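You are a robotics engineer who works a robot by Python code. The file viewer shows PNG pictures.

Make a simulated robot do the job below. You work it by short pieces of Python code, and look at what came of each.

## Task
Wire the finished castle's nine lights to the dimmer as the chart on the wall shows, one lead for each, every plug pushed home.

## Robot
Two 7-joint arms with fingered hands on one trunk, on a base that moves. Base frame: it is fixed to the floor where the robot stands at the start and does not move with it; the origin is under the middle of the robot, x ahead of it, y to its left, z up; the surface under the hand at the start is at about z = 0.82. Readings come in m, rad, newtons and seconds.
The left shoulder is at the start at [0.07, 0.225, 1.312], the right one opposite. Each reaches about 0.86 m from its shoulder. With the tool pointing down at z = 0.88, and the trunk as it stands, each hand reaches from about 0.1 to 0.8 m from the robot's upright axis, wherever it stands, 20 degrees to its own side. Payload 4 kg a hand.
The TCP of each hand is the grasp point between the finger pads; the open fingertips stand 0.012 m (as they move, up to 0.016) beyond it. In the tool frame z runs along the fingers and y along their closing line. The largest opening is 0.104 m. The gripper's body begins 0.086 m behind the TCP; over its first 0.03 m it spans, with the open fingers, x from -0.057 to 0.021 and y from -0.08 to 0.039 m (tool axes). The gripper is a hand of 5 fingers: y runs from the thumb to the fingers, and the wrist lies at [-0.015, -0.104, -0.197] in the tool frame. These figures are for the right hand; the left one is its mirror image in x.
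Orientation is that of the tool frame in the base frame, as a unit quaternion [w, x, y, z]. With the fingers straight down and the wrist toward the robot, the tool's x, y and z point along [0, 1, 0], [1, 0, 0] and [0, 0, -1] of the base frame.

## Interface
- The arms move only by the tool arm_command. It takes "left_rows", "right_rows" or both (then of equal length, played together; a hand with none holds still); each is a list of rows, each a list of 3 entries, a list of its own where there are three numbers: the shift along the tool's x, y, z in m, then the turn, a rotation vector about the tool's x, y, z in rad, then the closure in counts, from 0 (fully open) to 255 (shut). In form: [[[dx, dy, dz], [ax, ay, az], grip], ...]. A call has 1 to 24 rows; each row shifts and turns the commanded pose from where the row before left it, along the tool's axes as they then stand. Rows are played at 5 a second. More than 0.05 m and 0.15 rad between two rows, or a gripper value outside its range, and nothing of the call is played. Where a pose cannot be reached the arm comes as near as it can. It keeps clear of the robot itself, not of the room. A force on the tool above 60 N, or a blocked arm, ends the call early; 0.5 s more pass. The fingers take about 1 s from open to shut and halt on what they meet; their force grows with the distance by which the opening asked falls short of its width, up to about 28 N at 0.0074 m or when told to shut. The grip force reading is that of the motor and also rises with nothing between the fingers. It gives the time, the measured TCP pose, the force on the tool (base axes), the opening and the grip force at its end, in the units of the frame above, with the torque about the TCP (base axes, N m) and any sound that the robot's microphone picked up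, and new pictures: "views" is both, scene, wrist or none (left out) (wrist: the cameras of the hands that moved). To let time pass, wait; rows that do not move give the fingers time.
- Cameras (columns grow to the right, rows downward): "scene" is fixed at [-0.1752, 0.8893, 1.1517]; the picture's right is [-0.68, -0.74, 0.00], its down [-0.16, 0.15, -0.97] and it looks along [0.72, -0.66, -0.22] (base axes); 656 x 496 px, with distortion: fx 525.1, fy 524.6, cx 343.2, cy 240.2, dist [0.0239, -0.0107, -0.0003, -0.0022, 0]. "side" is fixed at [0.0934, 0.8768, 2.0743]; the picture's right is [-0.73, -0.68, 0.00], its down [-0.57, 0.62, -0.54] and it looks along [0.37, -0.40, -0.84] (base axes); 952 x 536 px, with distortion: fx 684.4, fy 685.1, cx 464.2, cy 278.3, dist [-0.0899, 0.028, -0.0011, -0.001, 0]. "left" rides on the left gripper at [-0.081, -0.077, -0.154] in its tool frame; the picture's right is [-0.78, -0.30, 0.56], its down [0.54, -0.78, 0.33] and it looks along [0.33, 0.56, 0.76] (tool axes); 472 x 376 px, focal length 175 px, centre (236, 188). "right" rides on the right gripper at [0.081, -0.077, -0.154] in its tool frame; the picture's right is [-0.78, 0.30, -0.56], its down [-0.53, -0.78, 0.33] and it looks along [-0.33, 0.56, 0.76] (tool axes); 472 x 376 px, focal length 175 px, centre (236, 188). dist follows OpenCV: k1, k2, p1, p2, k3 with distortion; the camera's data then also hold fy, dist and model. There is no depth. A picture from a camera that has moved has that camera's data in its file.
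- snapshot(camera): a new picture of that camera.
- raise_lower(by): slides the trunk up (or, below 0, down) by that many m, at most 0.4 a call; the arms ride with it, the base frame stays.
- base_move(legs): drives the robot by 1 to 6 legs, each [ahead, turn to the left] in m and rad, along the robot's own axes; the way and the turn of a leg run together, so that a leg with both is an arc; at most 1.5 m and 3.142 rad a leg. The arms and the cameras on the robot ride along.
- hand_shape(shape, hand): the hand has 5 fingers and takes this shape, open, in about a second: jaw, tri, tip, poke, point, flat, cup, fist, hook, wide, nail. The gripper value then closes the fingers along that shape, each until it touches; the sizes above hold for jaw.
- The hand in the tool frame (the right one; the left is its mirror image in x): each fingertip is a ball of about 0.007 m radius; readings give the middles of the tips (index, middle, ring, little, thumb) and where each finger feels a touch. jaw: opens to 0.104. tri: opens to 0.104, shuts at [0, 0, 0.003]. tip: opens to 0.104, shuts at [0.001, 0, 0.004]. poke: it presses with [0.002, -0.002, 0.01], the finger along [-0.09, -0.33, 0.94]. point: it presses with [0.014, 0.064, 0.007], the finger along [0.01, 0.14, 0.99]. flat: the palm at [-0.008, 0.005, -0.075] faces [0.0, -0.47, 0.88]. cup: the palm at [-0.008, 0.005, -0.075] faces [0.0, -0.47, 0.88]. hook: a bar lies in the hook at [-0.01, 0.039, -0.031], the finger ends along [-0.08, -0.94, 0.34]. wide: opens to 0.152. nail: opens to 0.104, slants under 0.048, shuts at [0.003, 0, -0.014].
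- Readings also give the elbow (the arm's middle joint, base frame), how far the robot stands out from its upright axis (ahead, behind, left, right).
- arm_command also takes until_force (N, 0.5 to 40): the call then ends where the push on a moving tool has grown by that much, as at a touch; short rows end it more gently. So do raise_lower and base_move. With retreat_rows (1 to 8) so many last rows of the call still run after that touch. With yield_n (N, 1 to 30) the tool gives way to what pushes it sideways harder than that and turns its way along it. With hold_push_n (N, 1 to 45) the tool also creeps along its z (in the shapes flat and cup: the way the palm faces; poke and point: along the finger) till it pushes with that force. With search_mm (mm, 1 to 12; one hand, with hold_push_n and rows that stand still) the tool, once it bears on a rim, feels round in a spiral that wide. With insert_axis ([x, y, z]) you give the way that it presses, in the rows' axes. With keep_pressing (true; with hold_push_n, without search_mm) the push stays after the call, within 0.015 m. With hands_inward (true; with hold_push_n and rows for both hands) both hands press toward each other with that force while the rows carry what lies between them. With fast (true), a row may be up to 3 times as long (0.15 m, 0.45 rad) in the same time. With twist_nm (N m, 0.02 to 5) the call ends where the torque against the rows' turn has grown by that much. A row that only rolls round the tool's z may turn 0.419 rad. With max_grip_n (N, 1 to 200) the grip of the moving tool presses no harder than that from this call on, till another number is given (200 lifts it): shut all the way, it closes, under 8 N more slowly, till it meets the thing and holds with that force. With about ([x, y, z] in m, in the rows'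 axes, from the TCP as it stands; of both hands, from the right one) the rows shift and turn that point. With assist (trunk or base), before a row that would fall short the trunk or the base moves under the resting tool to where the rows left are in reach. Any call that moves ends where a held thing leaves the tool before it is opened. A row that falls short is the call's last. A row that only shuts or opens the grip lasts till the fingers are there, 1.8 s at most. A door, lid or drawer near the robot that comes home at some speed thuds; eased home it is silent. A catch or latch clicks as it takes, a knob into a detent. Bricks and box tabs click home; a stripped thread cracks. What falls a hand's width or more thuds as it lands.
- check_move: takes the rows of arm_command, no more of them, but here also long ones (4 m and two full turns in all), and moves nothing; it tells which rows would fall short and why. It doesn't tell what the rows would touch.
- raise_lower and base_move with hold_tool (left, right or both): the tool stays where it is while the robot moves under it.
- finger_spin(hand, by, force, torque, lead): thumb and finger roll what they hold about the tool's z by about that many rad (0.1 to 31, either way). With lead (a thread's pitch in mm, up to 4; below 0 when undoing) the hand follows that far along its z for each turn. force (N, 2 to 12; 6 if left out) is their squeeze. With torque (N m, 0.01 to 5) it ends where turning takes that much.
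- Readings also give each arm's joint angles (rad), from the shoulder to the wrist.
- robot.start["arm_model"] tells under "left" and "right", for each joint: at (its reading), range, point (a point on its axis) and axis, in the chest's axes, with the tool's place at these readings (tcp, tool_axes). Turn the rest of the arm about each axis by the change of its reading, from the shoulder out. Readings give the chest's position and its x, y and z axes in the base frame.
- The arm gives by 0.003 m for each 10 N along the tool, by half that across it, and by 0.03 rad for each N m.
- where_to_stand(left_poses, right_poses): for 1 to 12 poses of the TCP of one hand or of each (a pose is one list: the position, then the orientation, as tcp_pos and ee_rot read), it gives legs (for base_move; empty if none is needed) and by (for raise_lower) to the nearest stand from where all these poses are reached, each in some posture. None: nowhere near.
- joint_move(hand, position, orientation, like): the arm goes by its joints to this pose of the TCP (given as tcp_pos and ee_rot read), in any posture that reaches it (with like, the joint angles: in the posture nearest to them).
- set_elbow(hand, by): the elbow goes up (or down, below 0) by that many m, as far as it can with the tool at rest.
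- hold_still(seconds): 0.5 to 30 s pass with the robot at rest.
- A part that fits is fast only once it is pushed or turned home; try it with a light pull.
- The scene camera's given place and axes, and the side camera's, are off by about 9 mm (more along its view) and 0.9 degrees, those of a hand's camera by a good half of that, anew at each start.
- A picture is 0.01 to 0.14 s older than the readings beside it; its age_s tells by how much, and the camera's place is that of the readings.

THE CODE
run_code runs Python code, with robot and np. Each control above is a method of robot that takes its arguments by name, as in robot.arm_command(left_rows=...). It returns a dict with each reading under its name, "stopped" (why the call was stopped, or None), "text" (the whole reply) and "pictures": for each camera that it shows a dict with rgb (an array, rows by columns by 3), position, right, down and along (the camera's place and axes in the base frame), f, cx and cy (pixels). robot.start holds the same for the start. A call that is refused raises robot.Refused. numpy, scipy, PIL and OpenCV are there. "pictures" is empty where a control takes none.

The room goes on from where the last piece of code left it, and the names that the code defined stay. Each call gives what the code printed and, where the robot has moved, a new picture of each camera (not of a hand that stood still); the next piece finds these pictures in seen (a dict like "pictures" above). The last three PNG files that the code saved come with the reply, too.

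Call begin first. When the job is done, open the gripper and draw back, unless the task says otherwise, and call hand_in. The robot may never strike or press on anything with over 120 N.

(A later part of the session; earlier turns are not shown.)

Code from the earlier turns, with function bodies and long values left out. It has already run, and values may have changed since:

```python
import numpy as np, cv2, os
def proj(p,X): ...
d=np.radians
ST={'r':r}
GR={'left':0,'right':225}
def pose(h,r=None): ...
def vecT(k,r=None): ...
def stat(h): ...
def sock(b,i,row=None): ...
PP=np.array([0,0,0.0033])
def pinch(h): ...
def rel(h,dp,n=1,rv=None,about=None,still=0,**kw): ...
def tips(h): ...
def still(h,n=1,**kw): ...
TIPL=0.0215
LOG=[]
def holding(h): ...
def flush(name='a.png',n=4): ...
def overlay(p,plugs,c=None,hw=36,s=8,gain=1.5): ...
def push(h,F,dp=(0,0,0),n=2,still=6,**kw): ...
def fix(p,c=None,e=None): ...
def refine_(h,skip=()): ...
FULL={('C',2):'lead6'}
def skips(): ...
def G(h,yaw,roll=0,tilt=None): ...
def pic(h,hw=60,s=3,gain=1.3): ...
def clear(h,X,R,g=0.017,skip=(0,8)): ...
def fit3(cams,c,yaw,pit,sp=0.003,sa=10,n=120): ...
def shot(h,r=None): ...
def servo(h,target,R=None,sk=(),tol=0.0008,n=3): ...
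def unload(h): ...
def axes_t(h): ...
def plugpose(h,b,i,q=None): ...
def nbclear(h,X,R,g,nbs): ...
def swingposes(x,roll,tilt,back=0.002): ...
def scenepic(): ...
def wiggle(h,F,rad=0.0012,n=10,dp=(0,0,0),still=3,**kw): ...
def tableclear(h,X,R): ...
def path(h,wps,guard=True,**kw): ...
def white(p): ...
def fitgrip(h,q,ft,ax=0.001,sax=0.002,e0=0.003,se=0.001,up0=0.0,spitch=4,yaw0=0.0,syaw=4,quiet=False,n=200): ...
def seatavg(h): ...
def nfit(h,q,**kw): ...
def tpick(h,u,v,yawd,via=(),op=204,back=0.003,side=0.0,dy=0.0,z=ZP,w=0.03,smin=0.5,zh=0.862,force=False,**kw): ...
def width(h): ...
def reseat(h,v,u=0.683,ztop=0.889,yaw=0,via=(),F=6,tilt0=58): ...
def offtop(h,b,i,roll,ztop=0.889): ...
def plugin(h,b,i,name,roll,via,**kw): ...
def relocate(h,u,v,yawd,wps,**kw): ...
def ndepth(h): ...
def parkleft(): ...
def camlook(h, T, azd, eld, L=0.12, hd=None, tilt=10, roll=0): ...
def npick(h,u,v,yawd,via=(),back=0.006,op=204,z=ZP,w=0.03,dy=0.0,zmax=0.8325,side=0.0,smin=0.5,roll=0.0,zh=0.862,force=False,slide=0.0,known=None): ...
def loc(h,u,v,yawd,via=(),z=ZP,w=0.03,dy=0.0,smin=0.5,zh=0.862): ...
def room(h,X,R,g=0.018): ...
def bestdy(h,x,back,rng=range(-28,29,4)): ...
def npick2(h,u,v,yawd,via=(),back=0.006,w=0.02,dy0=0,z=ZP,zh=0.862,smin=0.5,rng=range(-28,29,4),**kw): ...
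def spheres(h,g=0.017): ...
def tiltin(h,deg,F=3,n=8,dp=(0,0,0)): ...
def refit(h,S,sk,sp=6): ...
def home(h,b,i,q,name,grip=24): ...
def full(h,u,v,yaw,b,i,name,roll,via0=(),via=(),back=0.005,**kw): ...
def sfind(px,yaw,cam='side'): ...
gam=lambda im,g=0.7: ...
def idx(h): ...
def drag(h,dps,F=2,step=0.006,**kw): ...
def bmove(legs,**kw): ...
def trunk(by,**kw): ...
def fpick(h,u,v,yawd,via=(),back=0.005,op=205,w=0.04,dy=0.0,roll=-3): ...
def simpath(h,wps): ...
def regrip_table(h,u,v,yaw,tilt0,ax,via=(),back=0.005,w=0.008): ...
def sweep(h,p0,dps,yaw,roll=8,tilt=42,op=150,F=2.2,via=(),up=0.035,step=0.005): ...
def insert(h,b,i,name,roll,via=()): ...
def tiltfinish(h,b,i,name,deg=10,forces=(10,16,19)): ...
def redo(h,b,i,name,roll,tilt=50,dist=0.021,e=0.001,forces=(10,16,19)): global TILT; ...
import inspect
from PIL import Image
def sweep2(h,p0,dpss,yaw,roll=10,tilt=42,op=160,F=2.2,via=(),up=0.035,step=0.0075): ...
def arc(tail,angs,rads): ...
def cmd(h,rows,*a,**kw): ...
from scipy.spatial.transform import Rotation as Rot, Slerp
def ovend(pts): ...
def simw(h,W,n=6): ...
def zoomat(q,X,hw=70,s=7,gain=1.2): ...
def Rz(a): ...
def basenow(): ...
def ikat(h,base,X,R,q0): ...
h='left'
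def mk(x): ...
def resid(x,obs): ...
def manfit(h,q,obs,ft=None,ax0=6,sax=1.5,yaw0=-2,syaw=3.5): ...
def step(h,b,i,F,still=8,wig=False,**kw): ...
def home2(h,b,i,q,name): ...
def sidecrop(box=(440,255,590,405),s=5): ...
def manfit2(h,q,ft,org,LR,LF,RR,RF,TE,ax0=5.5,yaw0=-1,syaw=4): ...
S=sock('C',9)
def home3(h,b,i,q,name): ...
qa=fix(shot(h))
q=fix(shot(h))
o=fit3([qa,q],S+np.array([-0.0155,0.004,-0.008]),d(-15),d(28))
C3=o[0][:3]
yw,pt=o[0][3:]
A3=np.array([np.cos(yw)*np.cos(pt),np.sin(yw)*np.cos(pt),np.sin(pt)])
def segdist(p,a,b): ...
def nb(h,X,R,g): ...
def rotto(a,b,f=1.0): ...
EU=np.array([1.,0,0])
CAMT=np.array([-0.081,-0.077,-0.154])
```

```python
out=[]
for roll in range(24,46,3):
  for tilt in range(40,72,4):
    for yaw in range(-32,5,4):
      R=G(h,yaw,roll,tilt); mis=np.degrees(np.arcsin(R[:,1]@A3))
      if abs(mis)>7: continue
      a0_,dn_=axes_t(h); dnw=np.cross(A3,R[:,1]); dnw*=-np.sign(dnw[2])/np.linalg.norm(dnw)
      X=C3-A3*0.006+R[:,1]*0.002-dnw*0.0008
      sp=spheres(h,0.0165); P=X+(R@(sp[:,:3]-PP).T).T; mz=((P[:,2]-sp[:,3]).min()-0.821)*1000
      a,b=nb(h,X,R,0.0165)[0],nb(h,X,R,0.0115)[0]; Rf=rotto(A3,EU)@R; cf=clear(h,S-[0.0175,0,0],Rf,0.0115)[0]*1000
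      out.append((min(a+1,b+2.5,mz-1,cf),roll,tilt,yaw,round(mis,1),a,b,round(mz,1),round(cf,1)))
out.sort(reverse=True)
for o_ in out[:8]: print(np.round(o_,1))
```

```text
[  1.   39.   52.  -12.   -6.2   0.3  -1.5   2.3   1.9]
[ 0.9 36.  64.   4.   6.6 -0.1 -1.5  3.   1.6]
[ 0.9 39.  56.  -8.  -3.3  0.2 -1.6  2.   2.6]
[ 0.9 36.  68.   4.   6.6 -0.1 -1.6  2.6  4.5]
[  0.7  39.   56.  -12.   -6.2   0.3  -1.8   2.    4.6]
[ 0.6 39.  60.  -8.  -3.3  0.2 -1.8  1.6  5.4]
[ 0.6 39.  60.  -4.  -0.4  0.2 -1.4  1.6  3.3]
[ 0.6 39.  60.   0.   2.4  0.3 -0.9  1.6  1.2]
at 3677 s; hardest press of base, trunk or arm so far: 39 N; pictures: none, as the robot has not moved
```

```python
R=G(h,-6,38,60); dnw=np.cross(A3,R[:,1]); dnw*=-np.sign(dnw[2])/np.linalg.norm(dnw); print(dnw,R[:,1])
Xg=C3-A3*0.006+R[:,1]*0.002-dnw*0.0008; GR[h]=209
path(h,[((0.605,-0.222,0.89),G(h,-10,30,55)),(Xg-dnw*0.024,R,0.012)],tail=2,views='wrist'); q1=fix(shot(h)); stat(h)
o1=fit3([qa,q1],C3,yw,pt); print(o1); LOG.append(overlay(q1,[(C3,A3)],hw=30,s=6,gain=1.5))
if np.linalg.norm(o1[0][:3]-C3)<0.003 and o1[1]>0.6:
    print('err',np.round((pinch(h)-(Xg-dnw*0.024))*1000,1))
    servo(h,Xg-dnw*0.013,R); 
    r=path(h,[(Xg,R,0.003)],until_force=2,ok=True,tail=2,views='wrist'); print('err',np.round((pinch(h)-Xg)*1000,1)); tips(h)
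    q2=fix(shot(h)); LOG.append(overlay(q2,[(C3,A3)],hw=30,s=6,gain=1.5))
flush()
```

```text
[ 0.4361  0.5271 -0.7294] [-0.0824 -0.7837 -0.6157]
left p [ 0.6408 -0.2205  0.8673] F [-0.1  0.2 -0.5] w 0.0196 gf 0.0 elb [0.504 0.079 1.166] q [ 1.4   0.02 -2.06  1.09  0.7  -1.05 -0.13]
(array([ 0.6439, -0.2057,  0.8543, -0.3122,  0.3843]), np.float64(0.9285469573628728))
err [-1.2 -3.2  0.9]
  servo err [-1.2 -0.4 -0.3] F [-0.3  0.2  0.6]
err [-3.   0.7 -0.1]
  tips [-0.0037  0.0167 -0.0133 -0.0017 -0.0172 -0.0145] w 0.0196 gf 0.0 touch [None, None, None, None, [-0.0066, -0.0236, -0.0125]] F [ 0.4 -1.2  2.3]
at 3683 s; hardest press of base, trunk or arm so far: 39 N; pictures: scene, left, side, a.png
```

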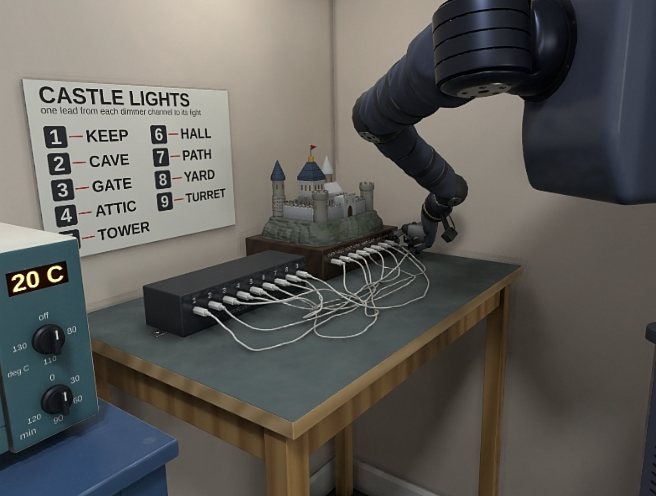

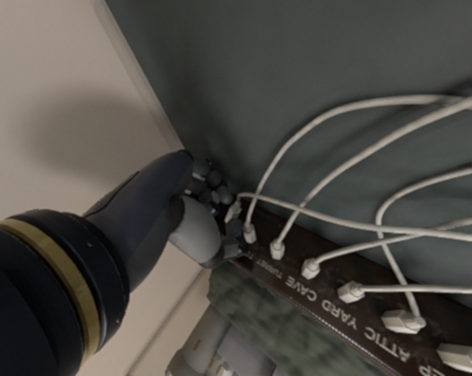

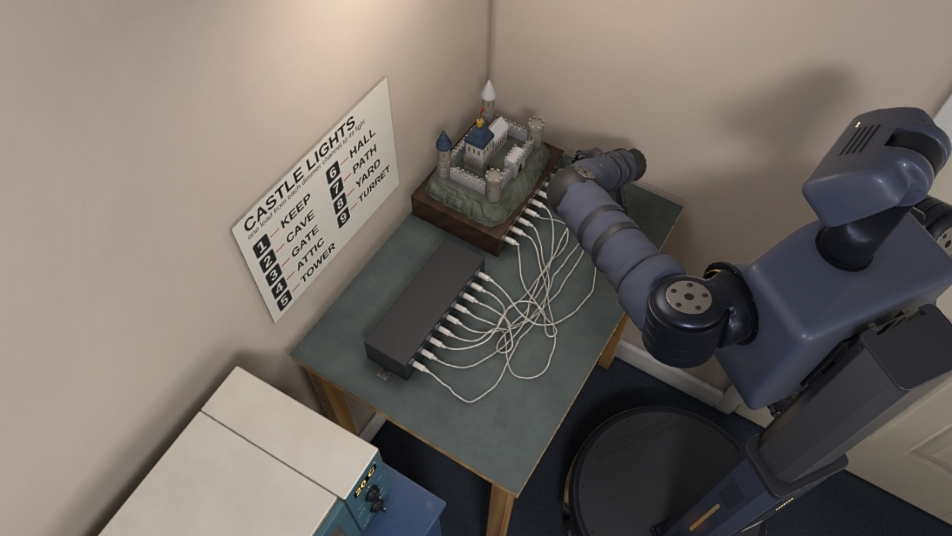

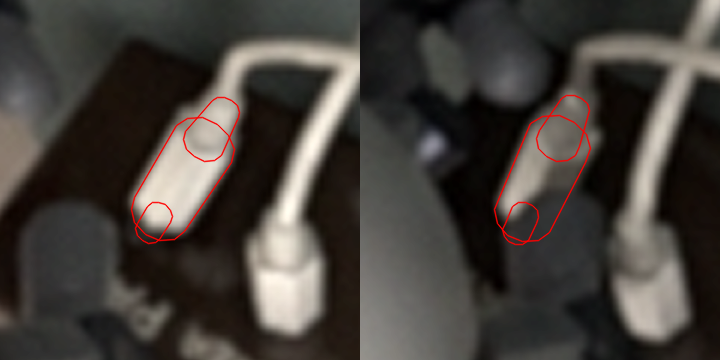

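```python
rel(h,(0.002,-0.0012,-0.0015),n=1,still=2,ok=True,until_force=3); print('err',np.round((pinch(h)-Xg)*1000,1)); tips(h)
GR[h]=255; still(h,6,ok=True,max_grip_n=7,views='wrist'); tips(h); pic(h,30,6,1.8)
rel(h,(0,-0.001,0.001),n=1,still=2,ok=True,max_grip_n=14,views='wrist'); tips(h); pic(h,30,6,1.8); print(np.round((pinch(h)-S)*1000,1), ndepth(h) if holding(h) else None); flush()
```

```text
err [-0.3 -1.7 -2.3]
  tips [-0.0037  0.0167 -0.0133 -0.0017 -0.0172 -0.0145] w 0.019 gf 0.1 touch [None, None, None, None, [-0.0075, -0.0259, -0.0136]] F [ 0.3 -1.   1.5]
  tips [-0.0043  0.0102 -0.0141 -0.0022 -0.0143 -0.0151] w 0.0079 gf 3.0 touch [[-0.0053, 0.0048, -0.0135], None, None, None, [-0.001, -0.0112, -0.0089]] F [0.  1.3 1.2]
  tips [-0.0038  0.0092 -0.0141 -0.0022 -0.0143 -0.0151] w 0.0064 gf 14.3 touch [[-0.0022, 0.004, -0.0097], None, None, None, [-0.0002, -0.008, -0.0064]] F [-0.4  3.2  0.2]
[-23.5   1.3  -9.1] 0.00655
at 3687 s; hardest press of base, trunk or arm so far: 39 N; pictures: scene, left, side, a.png
```

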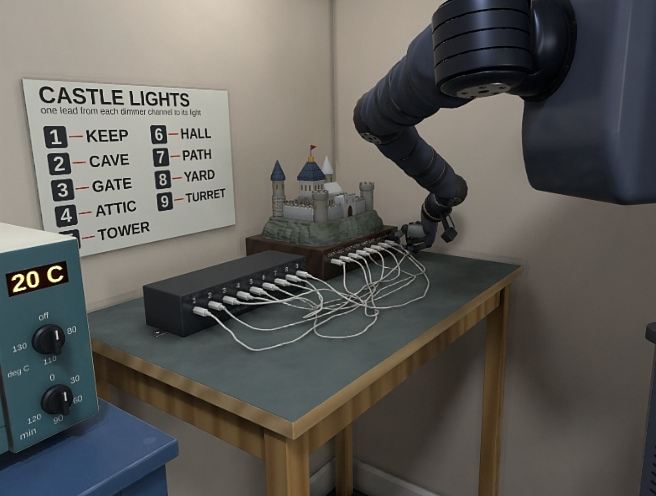

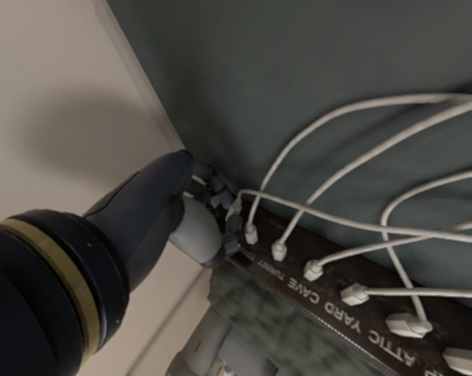

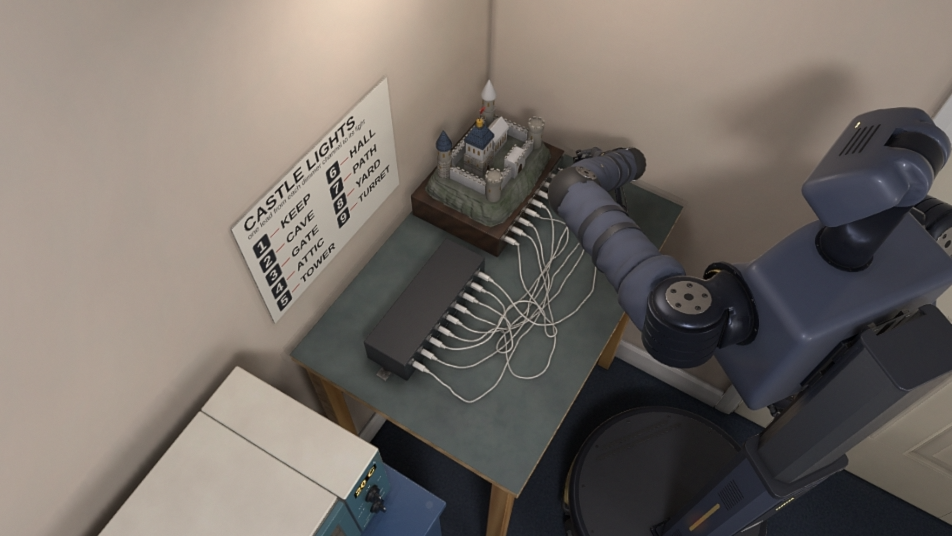

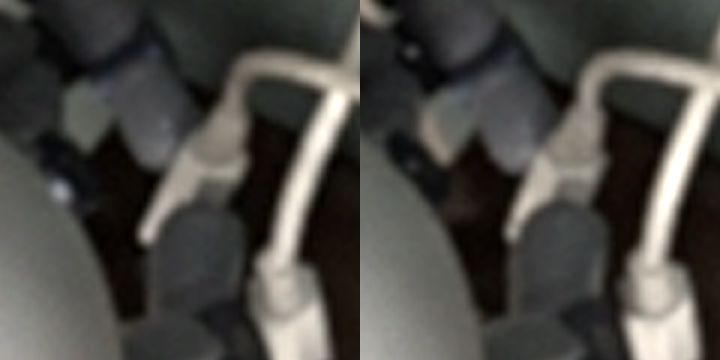

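```python
p_,R=pose(h); ft=np.array(ST['r'][h+'_fingertips']); mid=(ft[0]+ft[4])/2; Gp=p_+R@mid+dnw*0.0012; An=(S-Gp)/np.linalg.norm(S-Gp); print(np.round((Gp-S)*1000,1),An)
Rr=rotto(An,EU,0.8); Rf=Rr@R; print(clear(h,S-[0.0165,0.002,0],Rf,0.0115),nb(h,S-[0.0165,0.002,0],Rf,0.0115))
rv=Rot.from_matrix(Rr).as_rotvec(); Gp2=S+Rr@(Gp-S); dp=(S-EU*np.linalg.norm(S-Gp))-Gp2; print(np.round(dp*1000,1))
n=9; Rm=Rot.from_rotvec(rv/2).as_matrix()@R
rows=[[(Rm.T@dp/n).tolist(),(R.T@rv/n).tolist(),255]]*n+[[[0,0,0],[0,0,0],255]]*4
cmd(h,rows,about=(R.T@(S-p_)).tolist(),hold_push_n=2,insert_axis=(R.T@An).tolist(),ok=True,views='wrist'); tips(h)
q=refine_(h,skips()+[('C',9)]); ft=np.array(ST['r'][h+'_fingertips']); print('pinch',np.round((pinch(h)-S)*1000,1),'mid',np.round((q['tp']+q['tR']@((ft[0]+ft[4])/2)-S)*1000,1)); plugpose(h,'C',9,q); pic(h,30,6,1.8); flush()
```

```text
[-23.5   3.8  -8.7] [ 0.9272 -0.1503  0.343 ]
(0.0042, 'castle', 9) (np.float64(7.4), 9)
[-0.1 -0.8  1.8]
  tips [-0.0038  0.009  -0.0137 -0.0014 -0.0135 -0.0146] w 0.0052 gf 13.7 touch [[-0.0023, 0.0037, -0.0092], None, None, None, [0.001, -0.0084, -0.0073]] F [-1.6  3.   0.6]
pinch [-25.1  -1.1  -0.2] mid [-24.2   0.5   1.3]
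C 9 front face -6.9 mm yaw -6.3 pitch 3.7 score 0.37
at 3690 s; hardest press of base, trunk or arm so far: 39 N; pictures: scene, left, side, a.png
```

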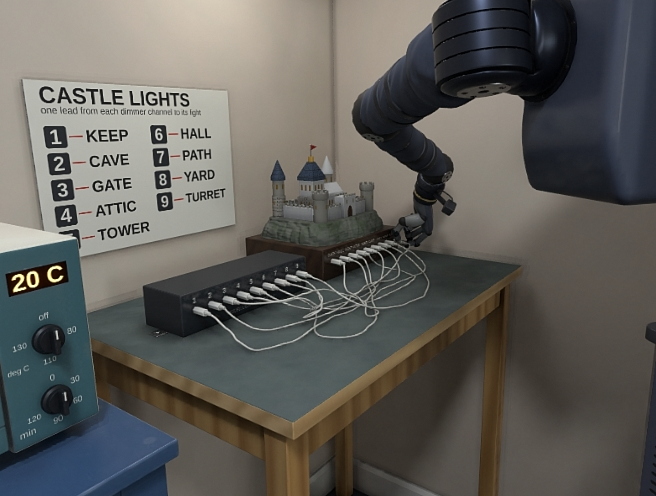

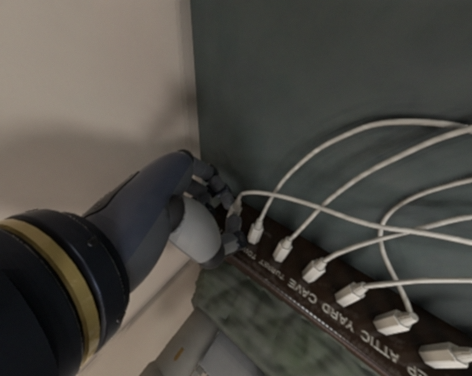

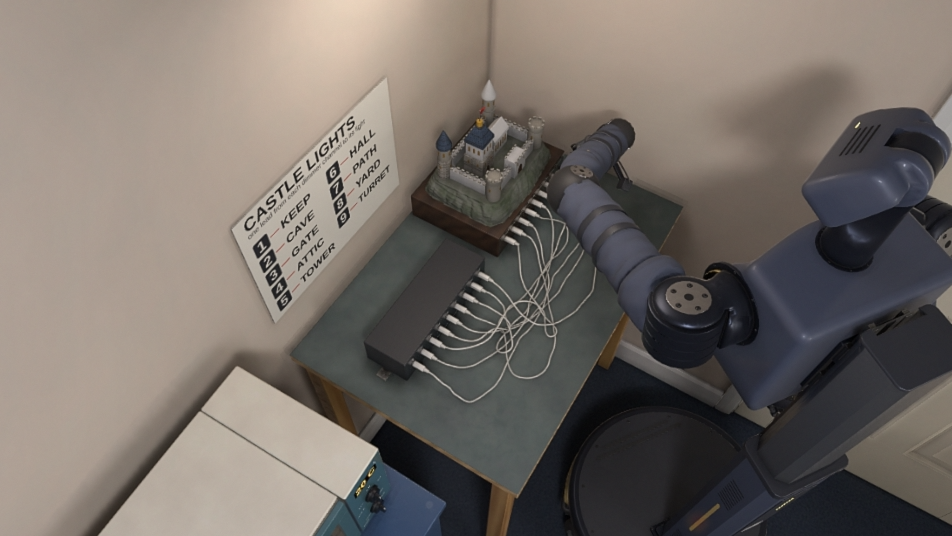

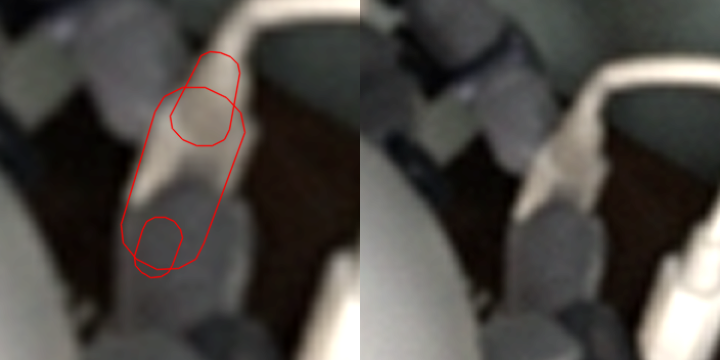

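```python
c_=proj(q,q['tp']+q['tR']@PP); M=np.array([[24,0,-(c_[0]-22)*24],[0,24,-(c_[1]-26)*24]],float)
im=cv2.warpAffine(np.clip(q['rgb']*1.8,0,255).astype(np.uint8),M,(24*44,24*44),flags=cv2.INTER_LANCZOS4); org=np.array([c_[0]-22,c_[1]-26])
Image.fromarray(im).save('b.png')
for nm,P in (('S',S),('rear@-6.5',S-[0.0311,0,0]),('tail',S-[0.0416,0,0]),('rear +v3',S-[0.0311,-0.003,0]),('rear -z3',S-[0.0311,0,0.003]),('rear -u3',S-[0.0341,0,0])): print(nm,np.round((proj(q,P)-org)*24))
print(np.round(q['tR'][:,1],3), vecT(h+'_torque') if h+'_torque' in ST['r'] else '')
```

```text
S [514. 954.]
rear@-6.5 [561. 536.]
tail [580. 371.]
rear +v3 [618. 571.]
rear -z3 [603. 495.]
rear -u3 [567. 490.]
[-0.153 -0.802 -0.577] [-0.0332 -0.014   0.03  ]
at 3690 s; hardest press of base, trunk or arm so far: 39 N; pictures: b.png
```

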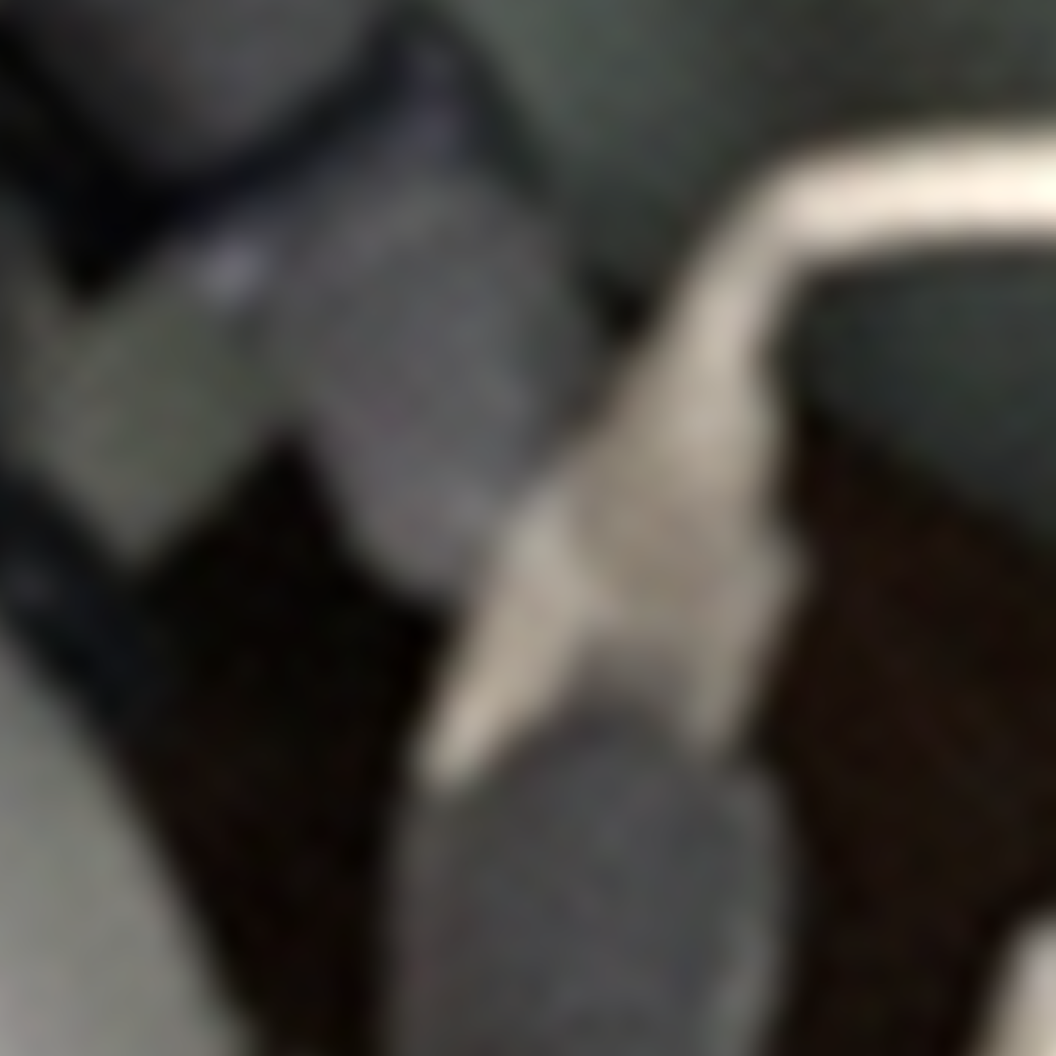

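```python
p_,R=pose(h); y=R[:,1]; y2=y*np.array([0,1,1]); y2/=np.linalg.norm(y2); Rr=rotto(y,y2,0.9); rv=Rot.from_matrix(Rr).as_rotvec(); Gp=S+np.array([-0.0245,0.0025,-0.0019])
print(clear(h,S+[-0.019,-0.0036,0.0017],Rr@R,0.0115))
n=6; dp=np.array([0,-0.0023,0.0020])
rows=[[(R.T@dp/n).tolist(),(R.T@rv/n).tolist(),255]]*n+[[[0,0,0],[0,0,0],255]]*5
cmd(h,rows,about=(R.T@(Gp-p_)).tolist(),hold_push_n=3,insert_axis=((Rr@R).T@EU).tolist(),ok=True,views='wrist',max_grip_n=10); tips(h)
q=refine_(h,skips()+[('C',9)]); ft=np.array(ST['r'][h+'_fingertips']); print('pinch',np.round((pinch(h)-S)*1000,1),'mid',np.round((q['tp']+q['tR']@((ft[0]+ft[4])/2)-S)*1000,1)); plugpose(h,'C',9,q); pic(h,30,6,1.8); flush()
```

```text
(0.0108, 'castle', 8)
  tips [-0.0054  0.0086 -0.0131 -0.0024 -0.0129 -0.0147] w 0.0058 gf 10.0 touch [[-0.0037, 0.0048, -0.0088], None, None, None, [-0.0034, -0.0078, -0.0087]] F [-3.4  1.   0.1]
pinch [-21.9  -4.3   3.4] mid [-22.9  -2.2   3.3]
C 9 front face -9.6 mm yaw 1.5 pitch -1.0 score 0.51
at 3692 s; hardest press of base, trunk or arm so far: 39 N; pictures: scene, left, side, a.png
```

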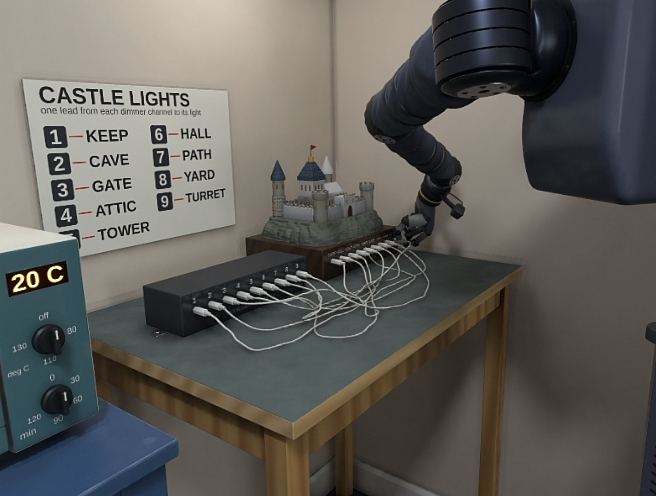

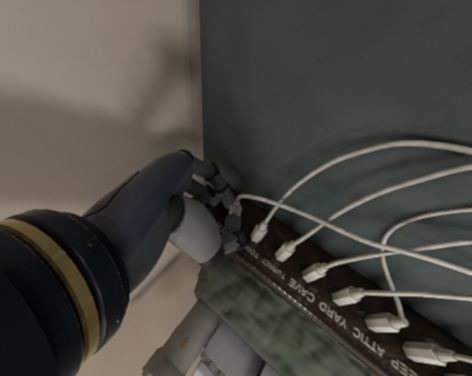

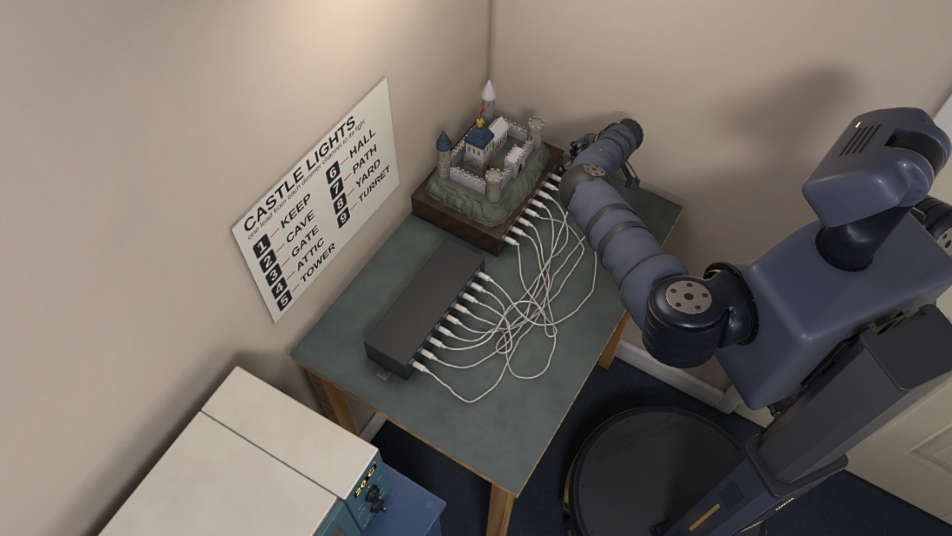

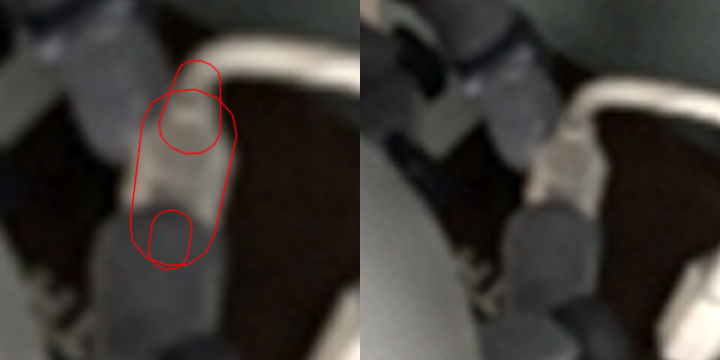

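```python
sn=False
for F,g in ((6,14),(10,24),(14,24),(17,24)):
    f=vecT(h+'_mean force') if h+'_mean force' in ST['r'] else vecT(h+'_wrist_force'); dp=np.clip(np.array([0,f[1],f[2]])*0.00025,-0.0008,0.0008)+[0,0,1e-6]
    r=push(h,F,dp,n=1,still=7,max_grip_n=g); print('F',F,'pinch',np.round((pinch(h)-S)*1000,1))
    if not holding(h): print('LOST'); break
    q=refine_(h,skips()+[('C',9)]); plugpose(h,'C',9,q)
    if 'snap' in str(r.get('heard')): sn=True; FULL[('C',9)]='lead2'; break
    if any(r[h+'_touch'][j] is not None for j in (1,2,3)): print('OTHER'); break
    if (pinch(h)-S)[0]>-0.0105: print('FACE'); break
print(sn)
if holding(h): unload(h)
stat(h); flush()
```

```text
tips [-0.0061  0.008  -0.0146 -0.0027 -0.0133 -0.0147] w 0.0058 gf 14.6 touch [[-0.0049, 0.0036, -0.0102], None, None, None, [-0.0032, -0.0071, -0.0093]] F [-5.1  1.5  1.2]
  mean F [-4.3183  1.0556  0.47  ]
F 6 pinch [-19.6  -5.8   3.6]
C 9 front face -7.7 mm yaw 3.0 pitch -1.4 score 0.45
  >> heard snap
  tips [-0.0043  0.0089 -0.013  -0.0034 -0.0128 -0.0152] w 0.0045 gf 23.6 touch [[-0.0041, 0.0031, -0.0071], None, None, None, [-0.0037, -0.008, -0.0082]] F [-7.5  0.   1.9]
  mean F [-7.5798  0.7773  0.69  ]
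F 10 pinch [-14.7  -5.6   2.8]
C 9 front face -3.8 mm yaw 0.4 pitch -0.3 score 0.56
True
left p [ 0.6585 -0.213   0.857 ] F [-5.2  0.8  2.5] w 0.0041 gf 23.6 elb [0.496 0.073 1.156] q [ 1.36 -0.01 -1.91  0.85  0.94 -1.05 -0.25]
at 3697 s; hardest press of base, trunk or arm so far: 39 N; pictures: scene, left, side, a.png
```

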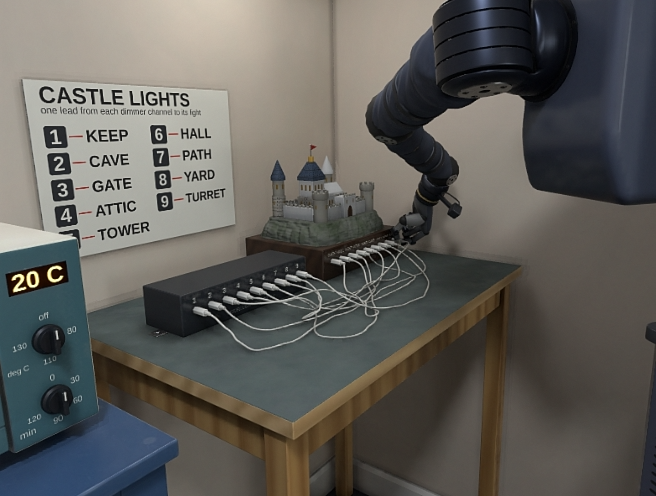

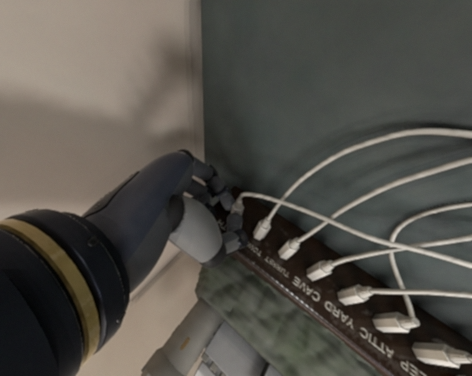

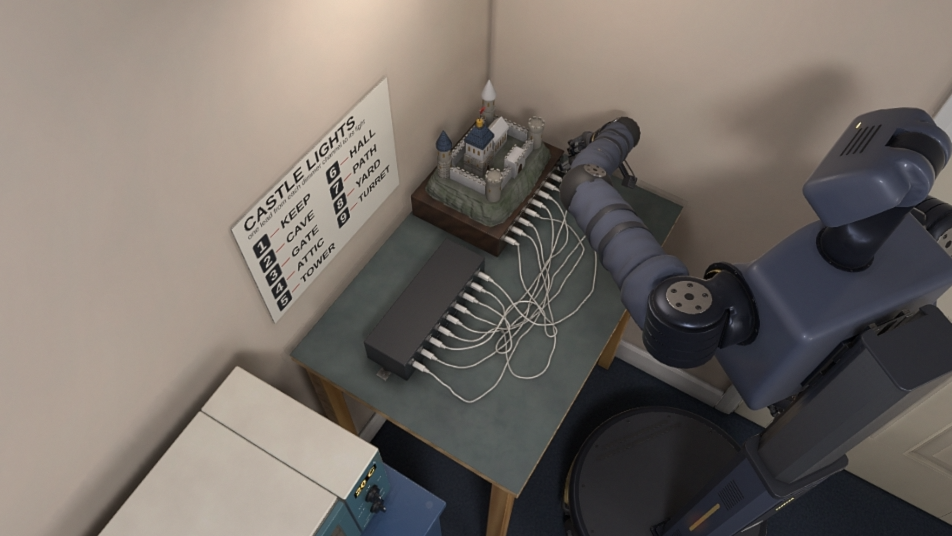

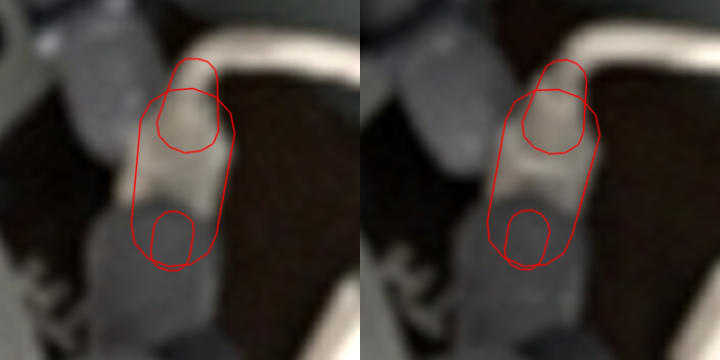

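```python
GR[h]=212; still(h,3,ok=True); tips(h); X=pinch(h)
path(h,[(X+[-0.005,-0.003,0.013],None,0.006),(X+[-0.03,0.005,0.042],G(h,0,20,45),0.015)],tail=2,views='wrist'); q=fix(shot(h))
for i in (9,8,7,6): plugpose(h,'C',i,q)
stat(h); flush()
```

```text
tips [-0.0032  0.0174 -0.0132 -0.0032 -0.0173 -0.015 ] w 0.018 gf 0.1 touch None F [-0.4 -0.1 -0.7]
C 9 front face -0.8 mm yaw -1.2 pitch 0.4 score 0.91
C 8 front face -0.7 mm yaw -0.1 pitch 0.2 score 0.90
C 7 front face 0.5 mm yaw 0.4 pitch 0.0 score 0.91
C 6 front face -0.1 mm yaw 0.3 pitch 0.1 score 0.88
left p [ 0.6307 -0.2093  0.8985] F [-0.4 -0.2  0.2] w 0.018 gf 0.0 elb [0.538 0.123 1.179] q [ 1.43  0.2  -1.87  1.3   0.71 -1.06  0.15]
at 3701 s; hardest press of base, trunk or arm so far: 39 N; pictures: scene, left, side, a.png
```

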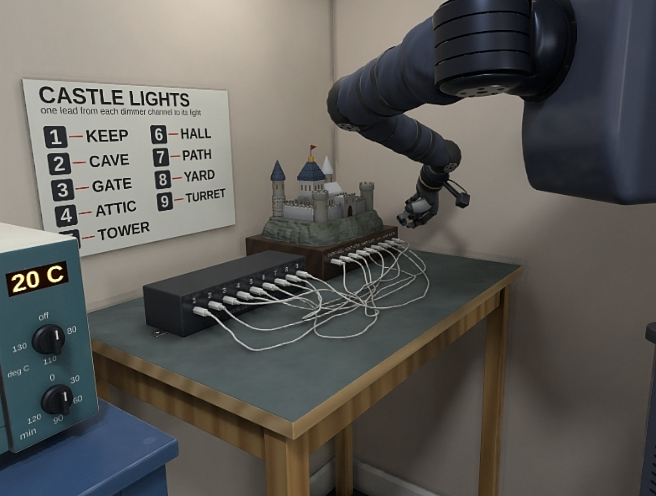

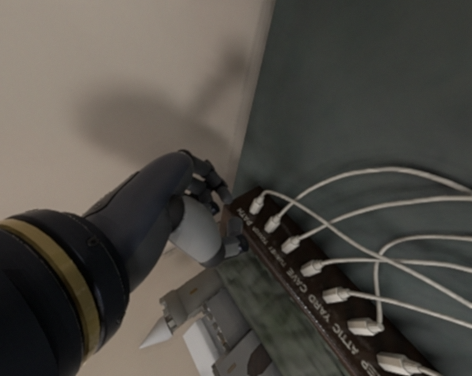

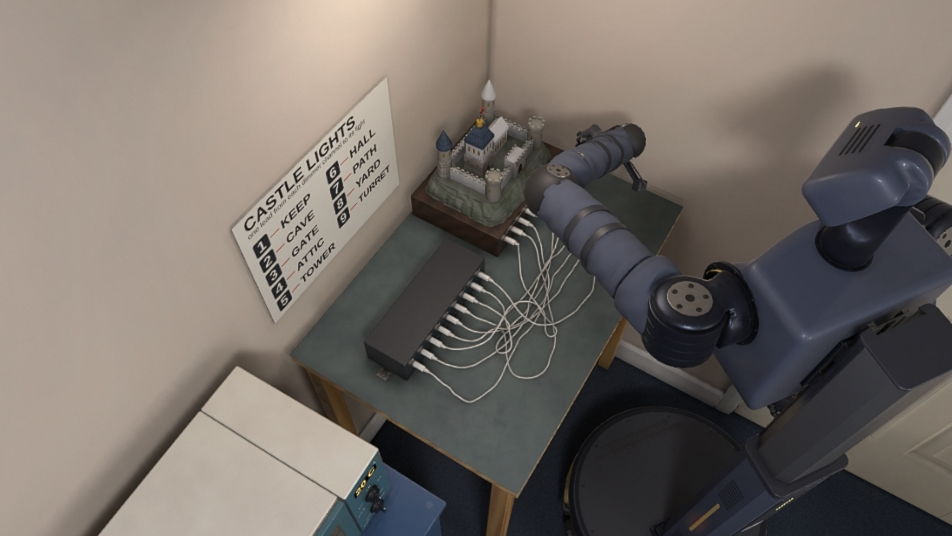

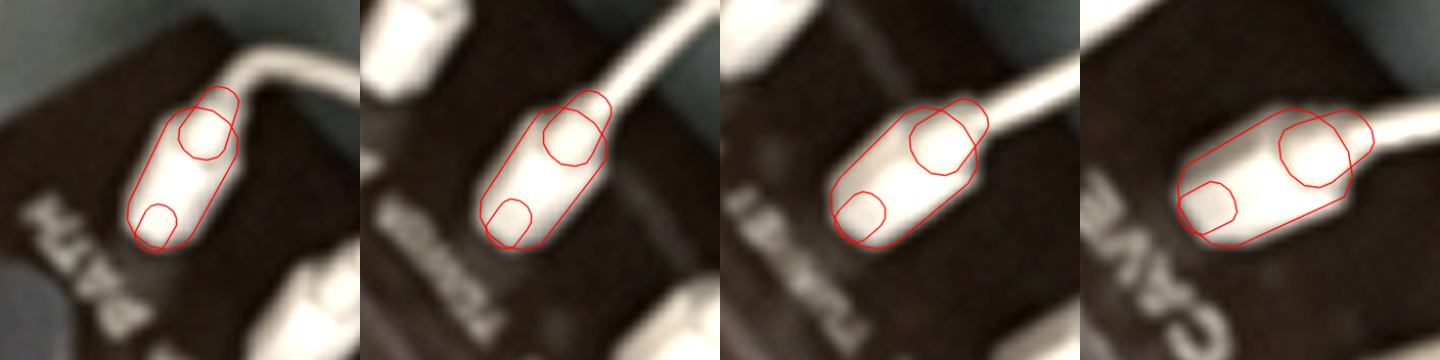

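```python
VW={}
for nm,X,R in (('a',(0.615,-0.10,0.915),G(h,0,20,46)),('b',(0.615,-0.02,0.915),G(h,0,20,46)),('c',(0.615,0.05,0.915),G(h,0,20,46)),('d',(0.62,0.14,0.92),G(h,0,20,48))):
    path(h,[(X,R)],tail=2,views='wrist'); VW[nm]=fix(shot(h))
stat(h); LOG.clear()
for nm,ii in (('a',(5,4)),('b',(3,2)),('c',(1,))):
    for i in ii: plugpose(h,'C',i,VW[nm])
for i in (9,8,7): plugpose(h,'D',i,VW['d'])
flush()
for k,nm in enumerate('cd'): Image.fromarray(np.clip(VW[nm]['rgb']*1.2,0,255).astype(np.uint8)).crop((200,0,472,376)).resize((1088,1504),Image.LANCZOS).save('q%d.png'%k)
```

```text
left p [0.633  0.1416 0.9133] F [-0.3  0.1  0.3] w 0.018 gf 0.0 elb [0.52  0.469 1.216] q [ 1.52  1.29 -2.11  2.29  0.25 -0.99  0.19]
C 5 front face 1.1 mm yaw -1.2 pitch 0.6 score 0.91
C 4 front face 1.8 mm yaw -1.4 pitch -0.0 score 0.89
C 3 front face -0.3 mm yaw -0.3 pitch 0.6 score 0.94
C 2 front face 0.8 mm yaw 0.2 pitch 0.2 score 0.93
C 1 front face 1.6 mm yaw -0.9 pitch 0.4 score 0.90
D 9 front face 0.5 mm yaw -0.7 pitch 0.5 score 0.92
D 8 front face -0.2 mm yaw -0.7 pitch 0.2 score 0.93
D 7 front face -0.5 mm yaw -0.4 pitch 0.0 score 0.92
at 3706 s; hardest press of base, trunk or arm so far: 39 N; pictures: scene, left, side, a.png, q0.png, q1.png
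```

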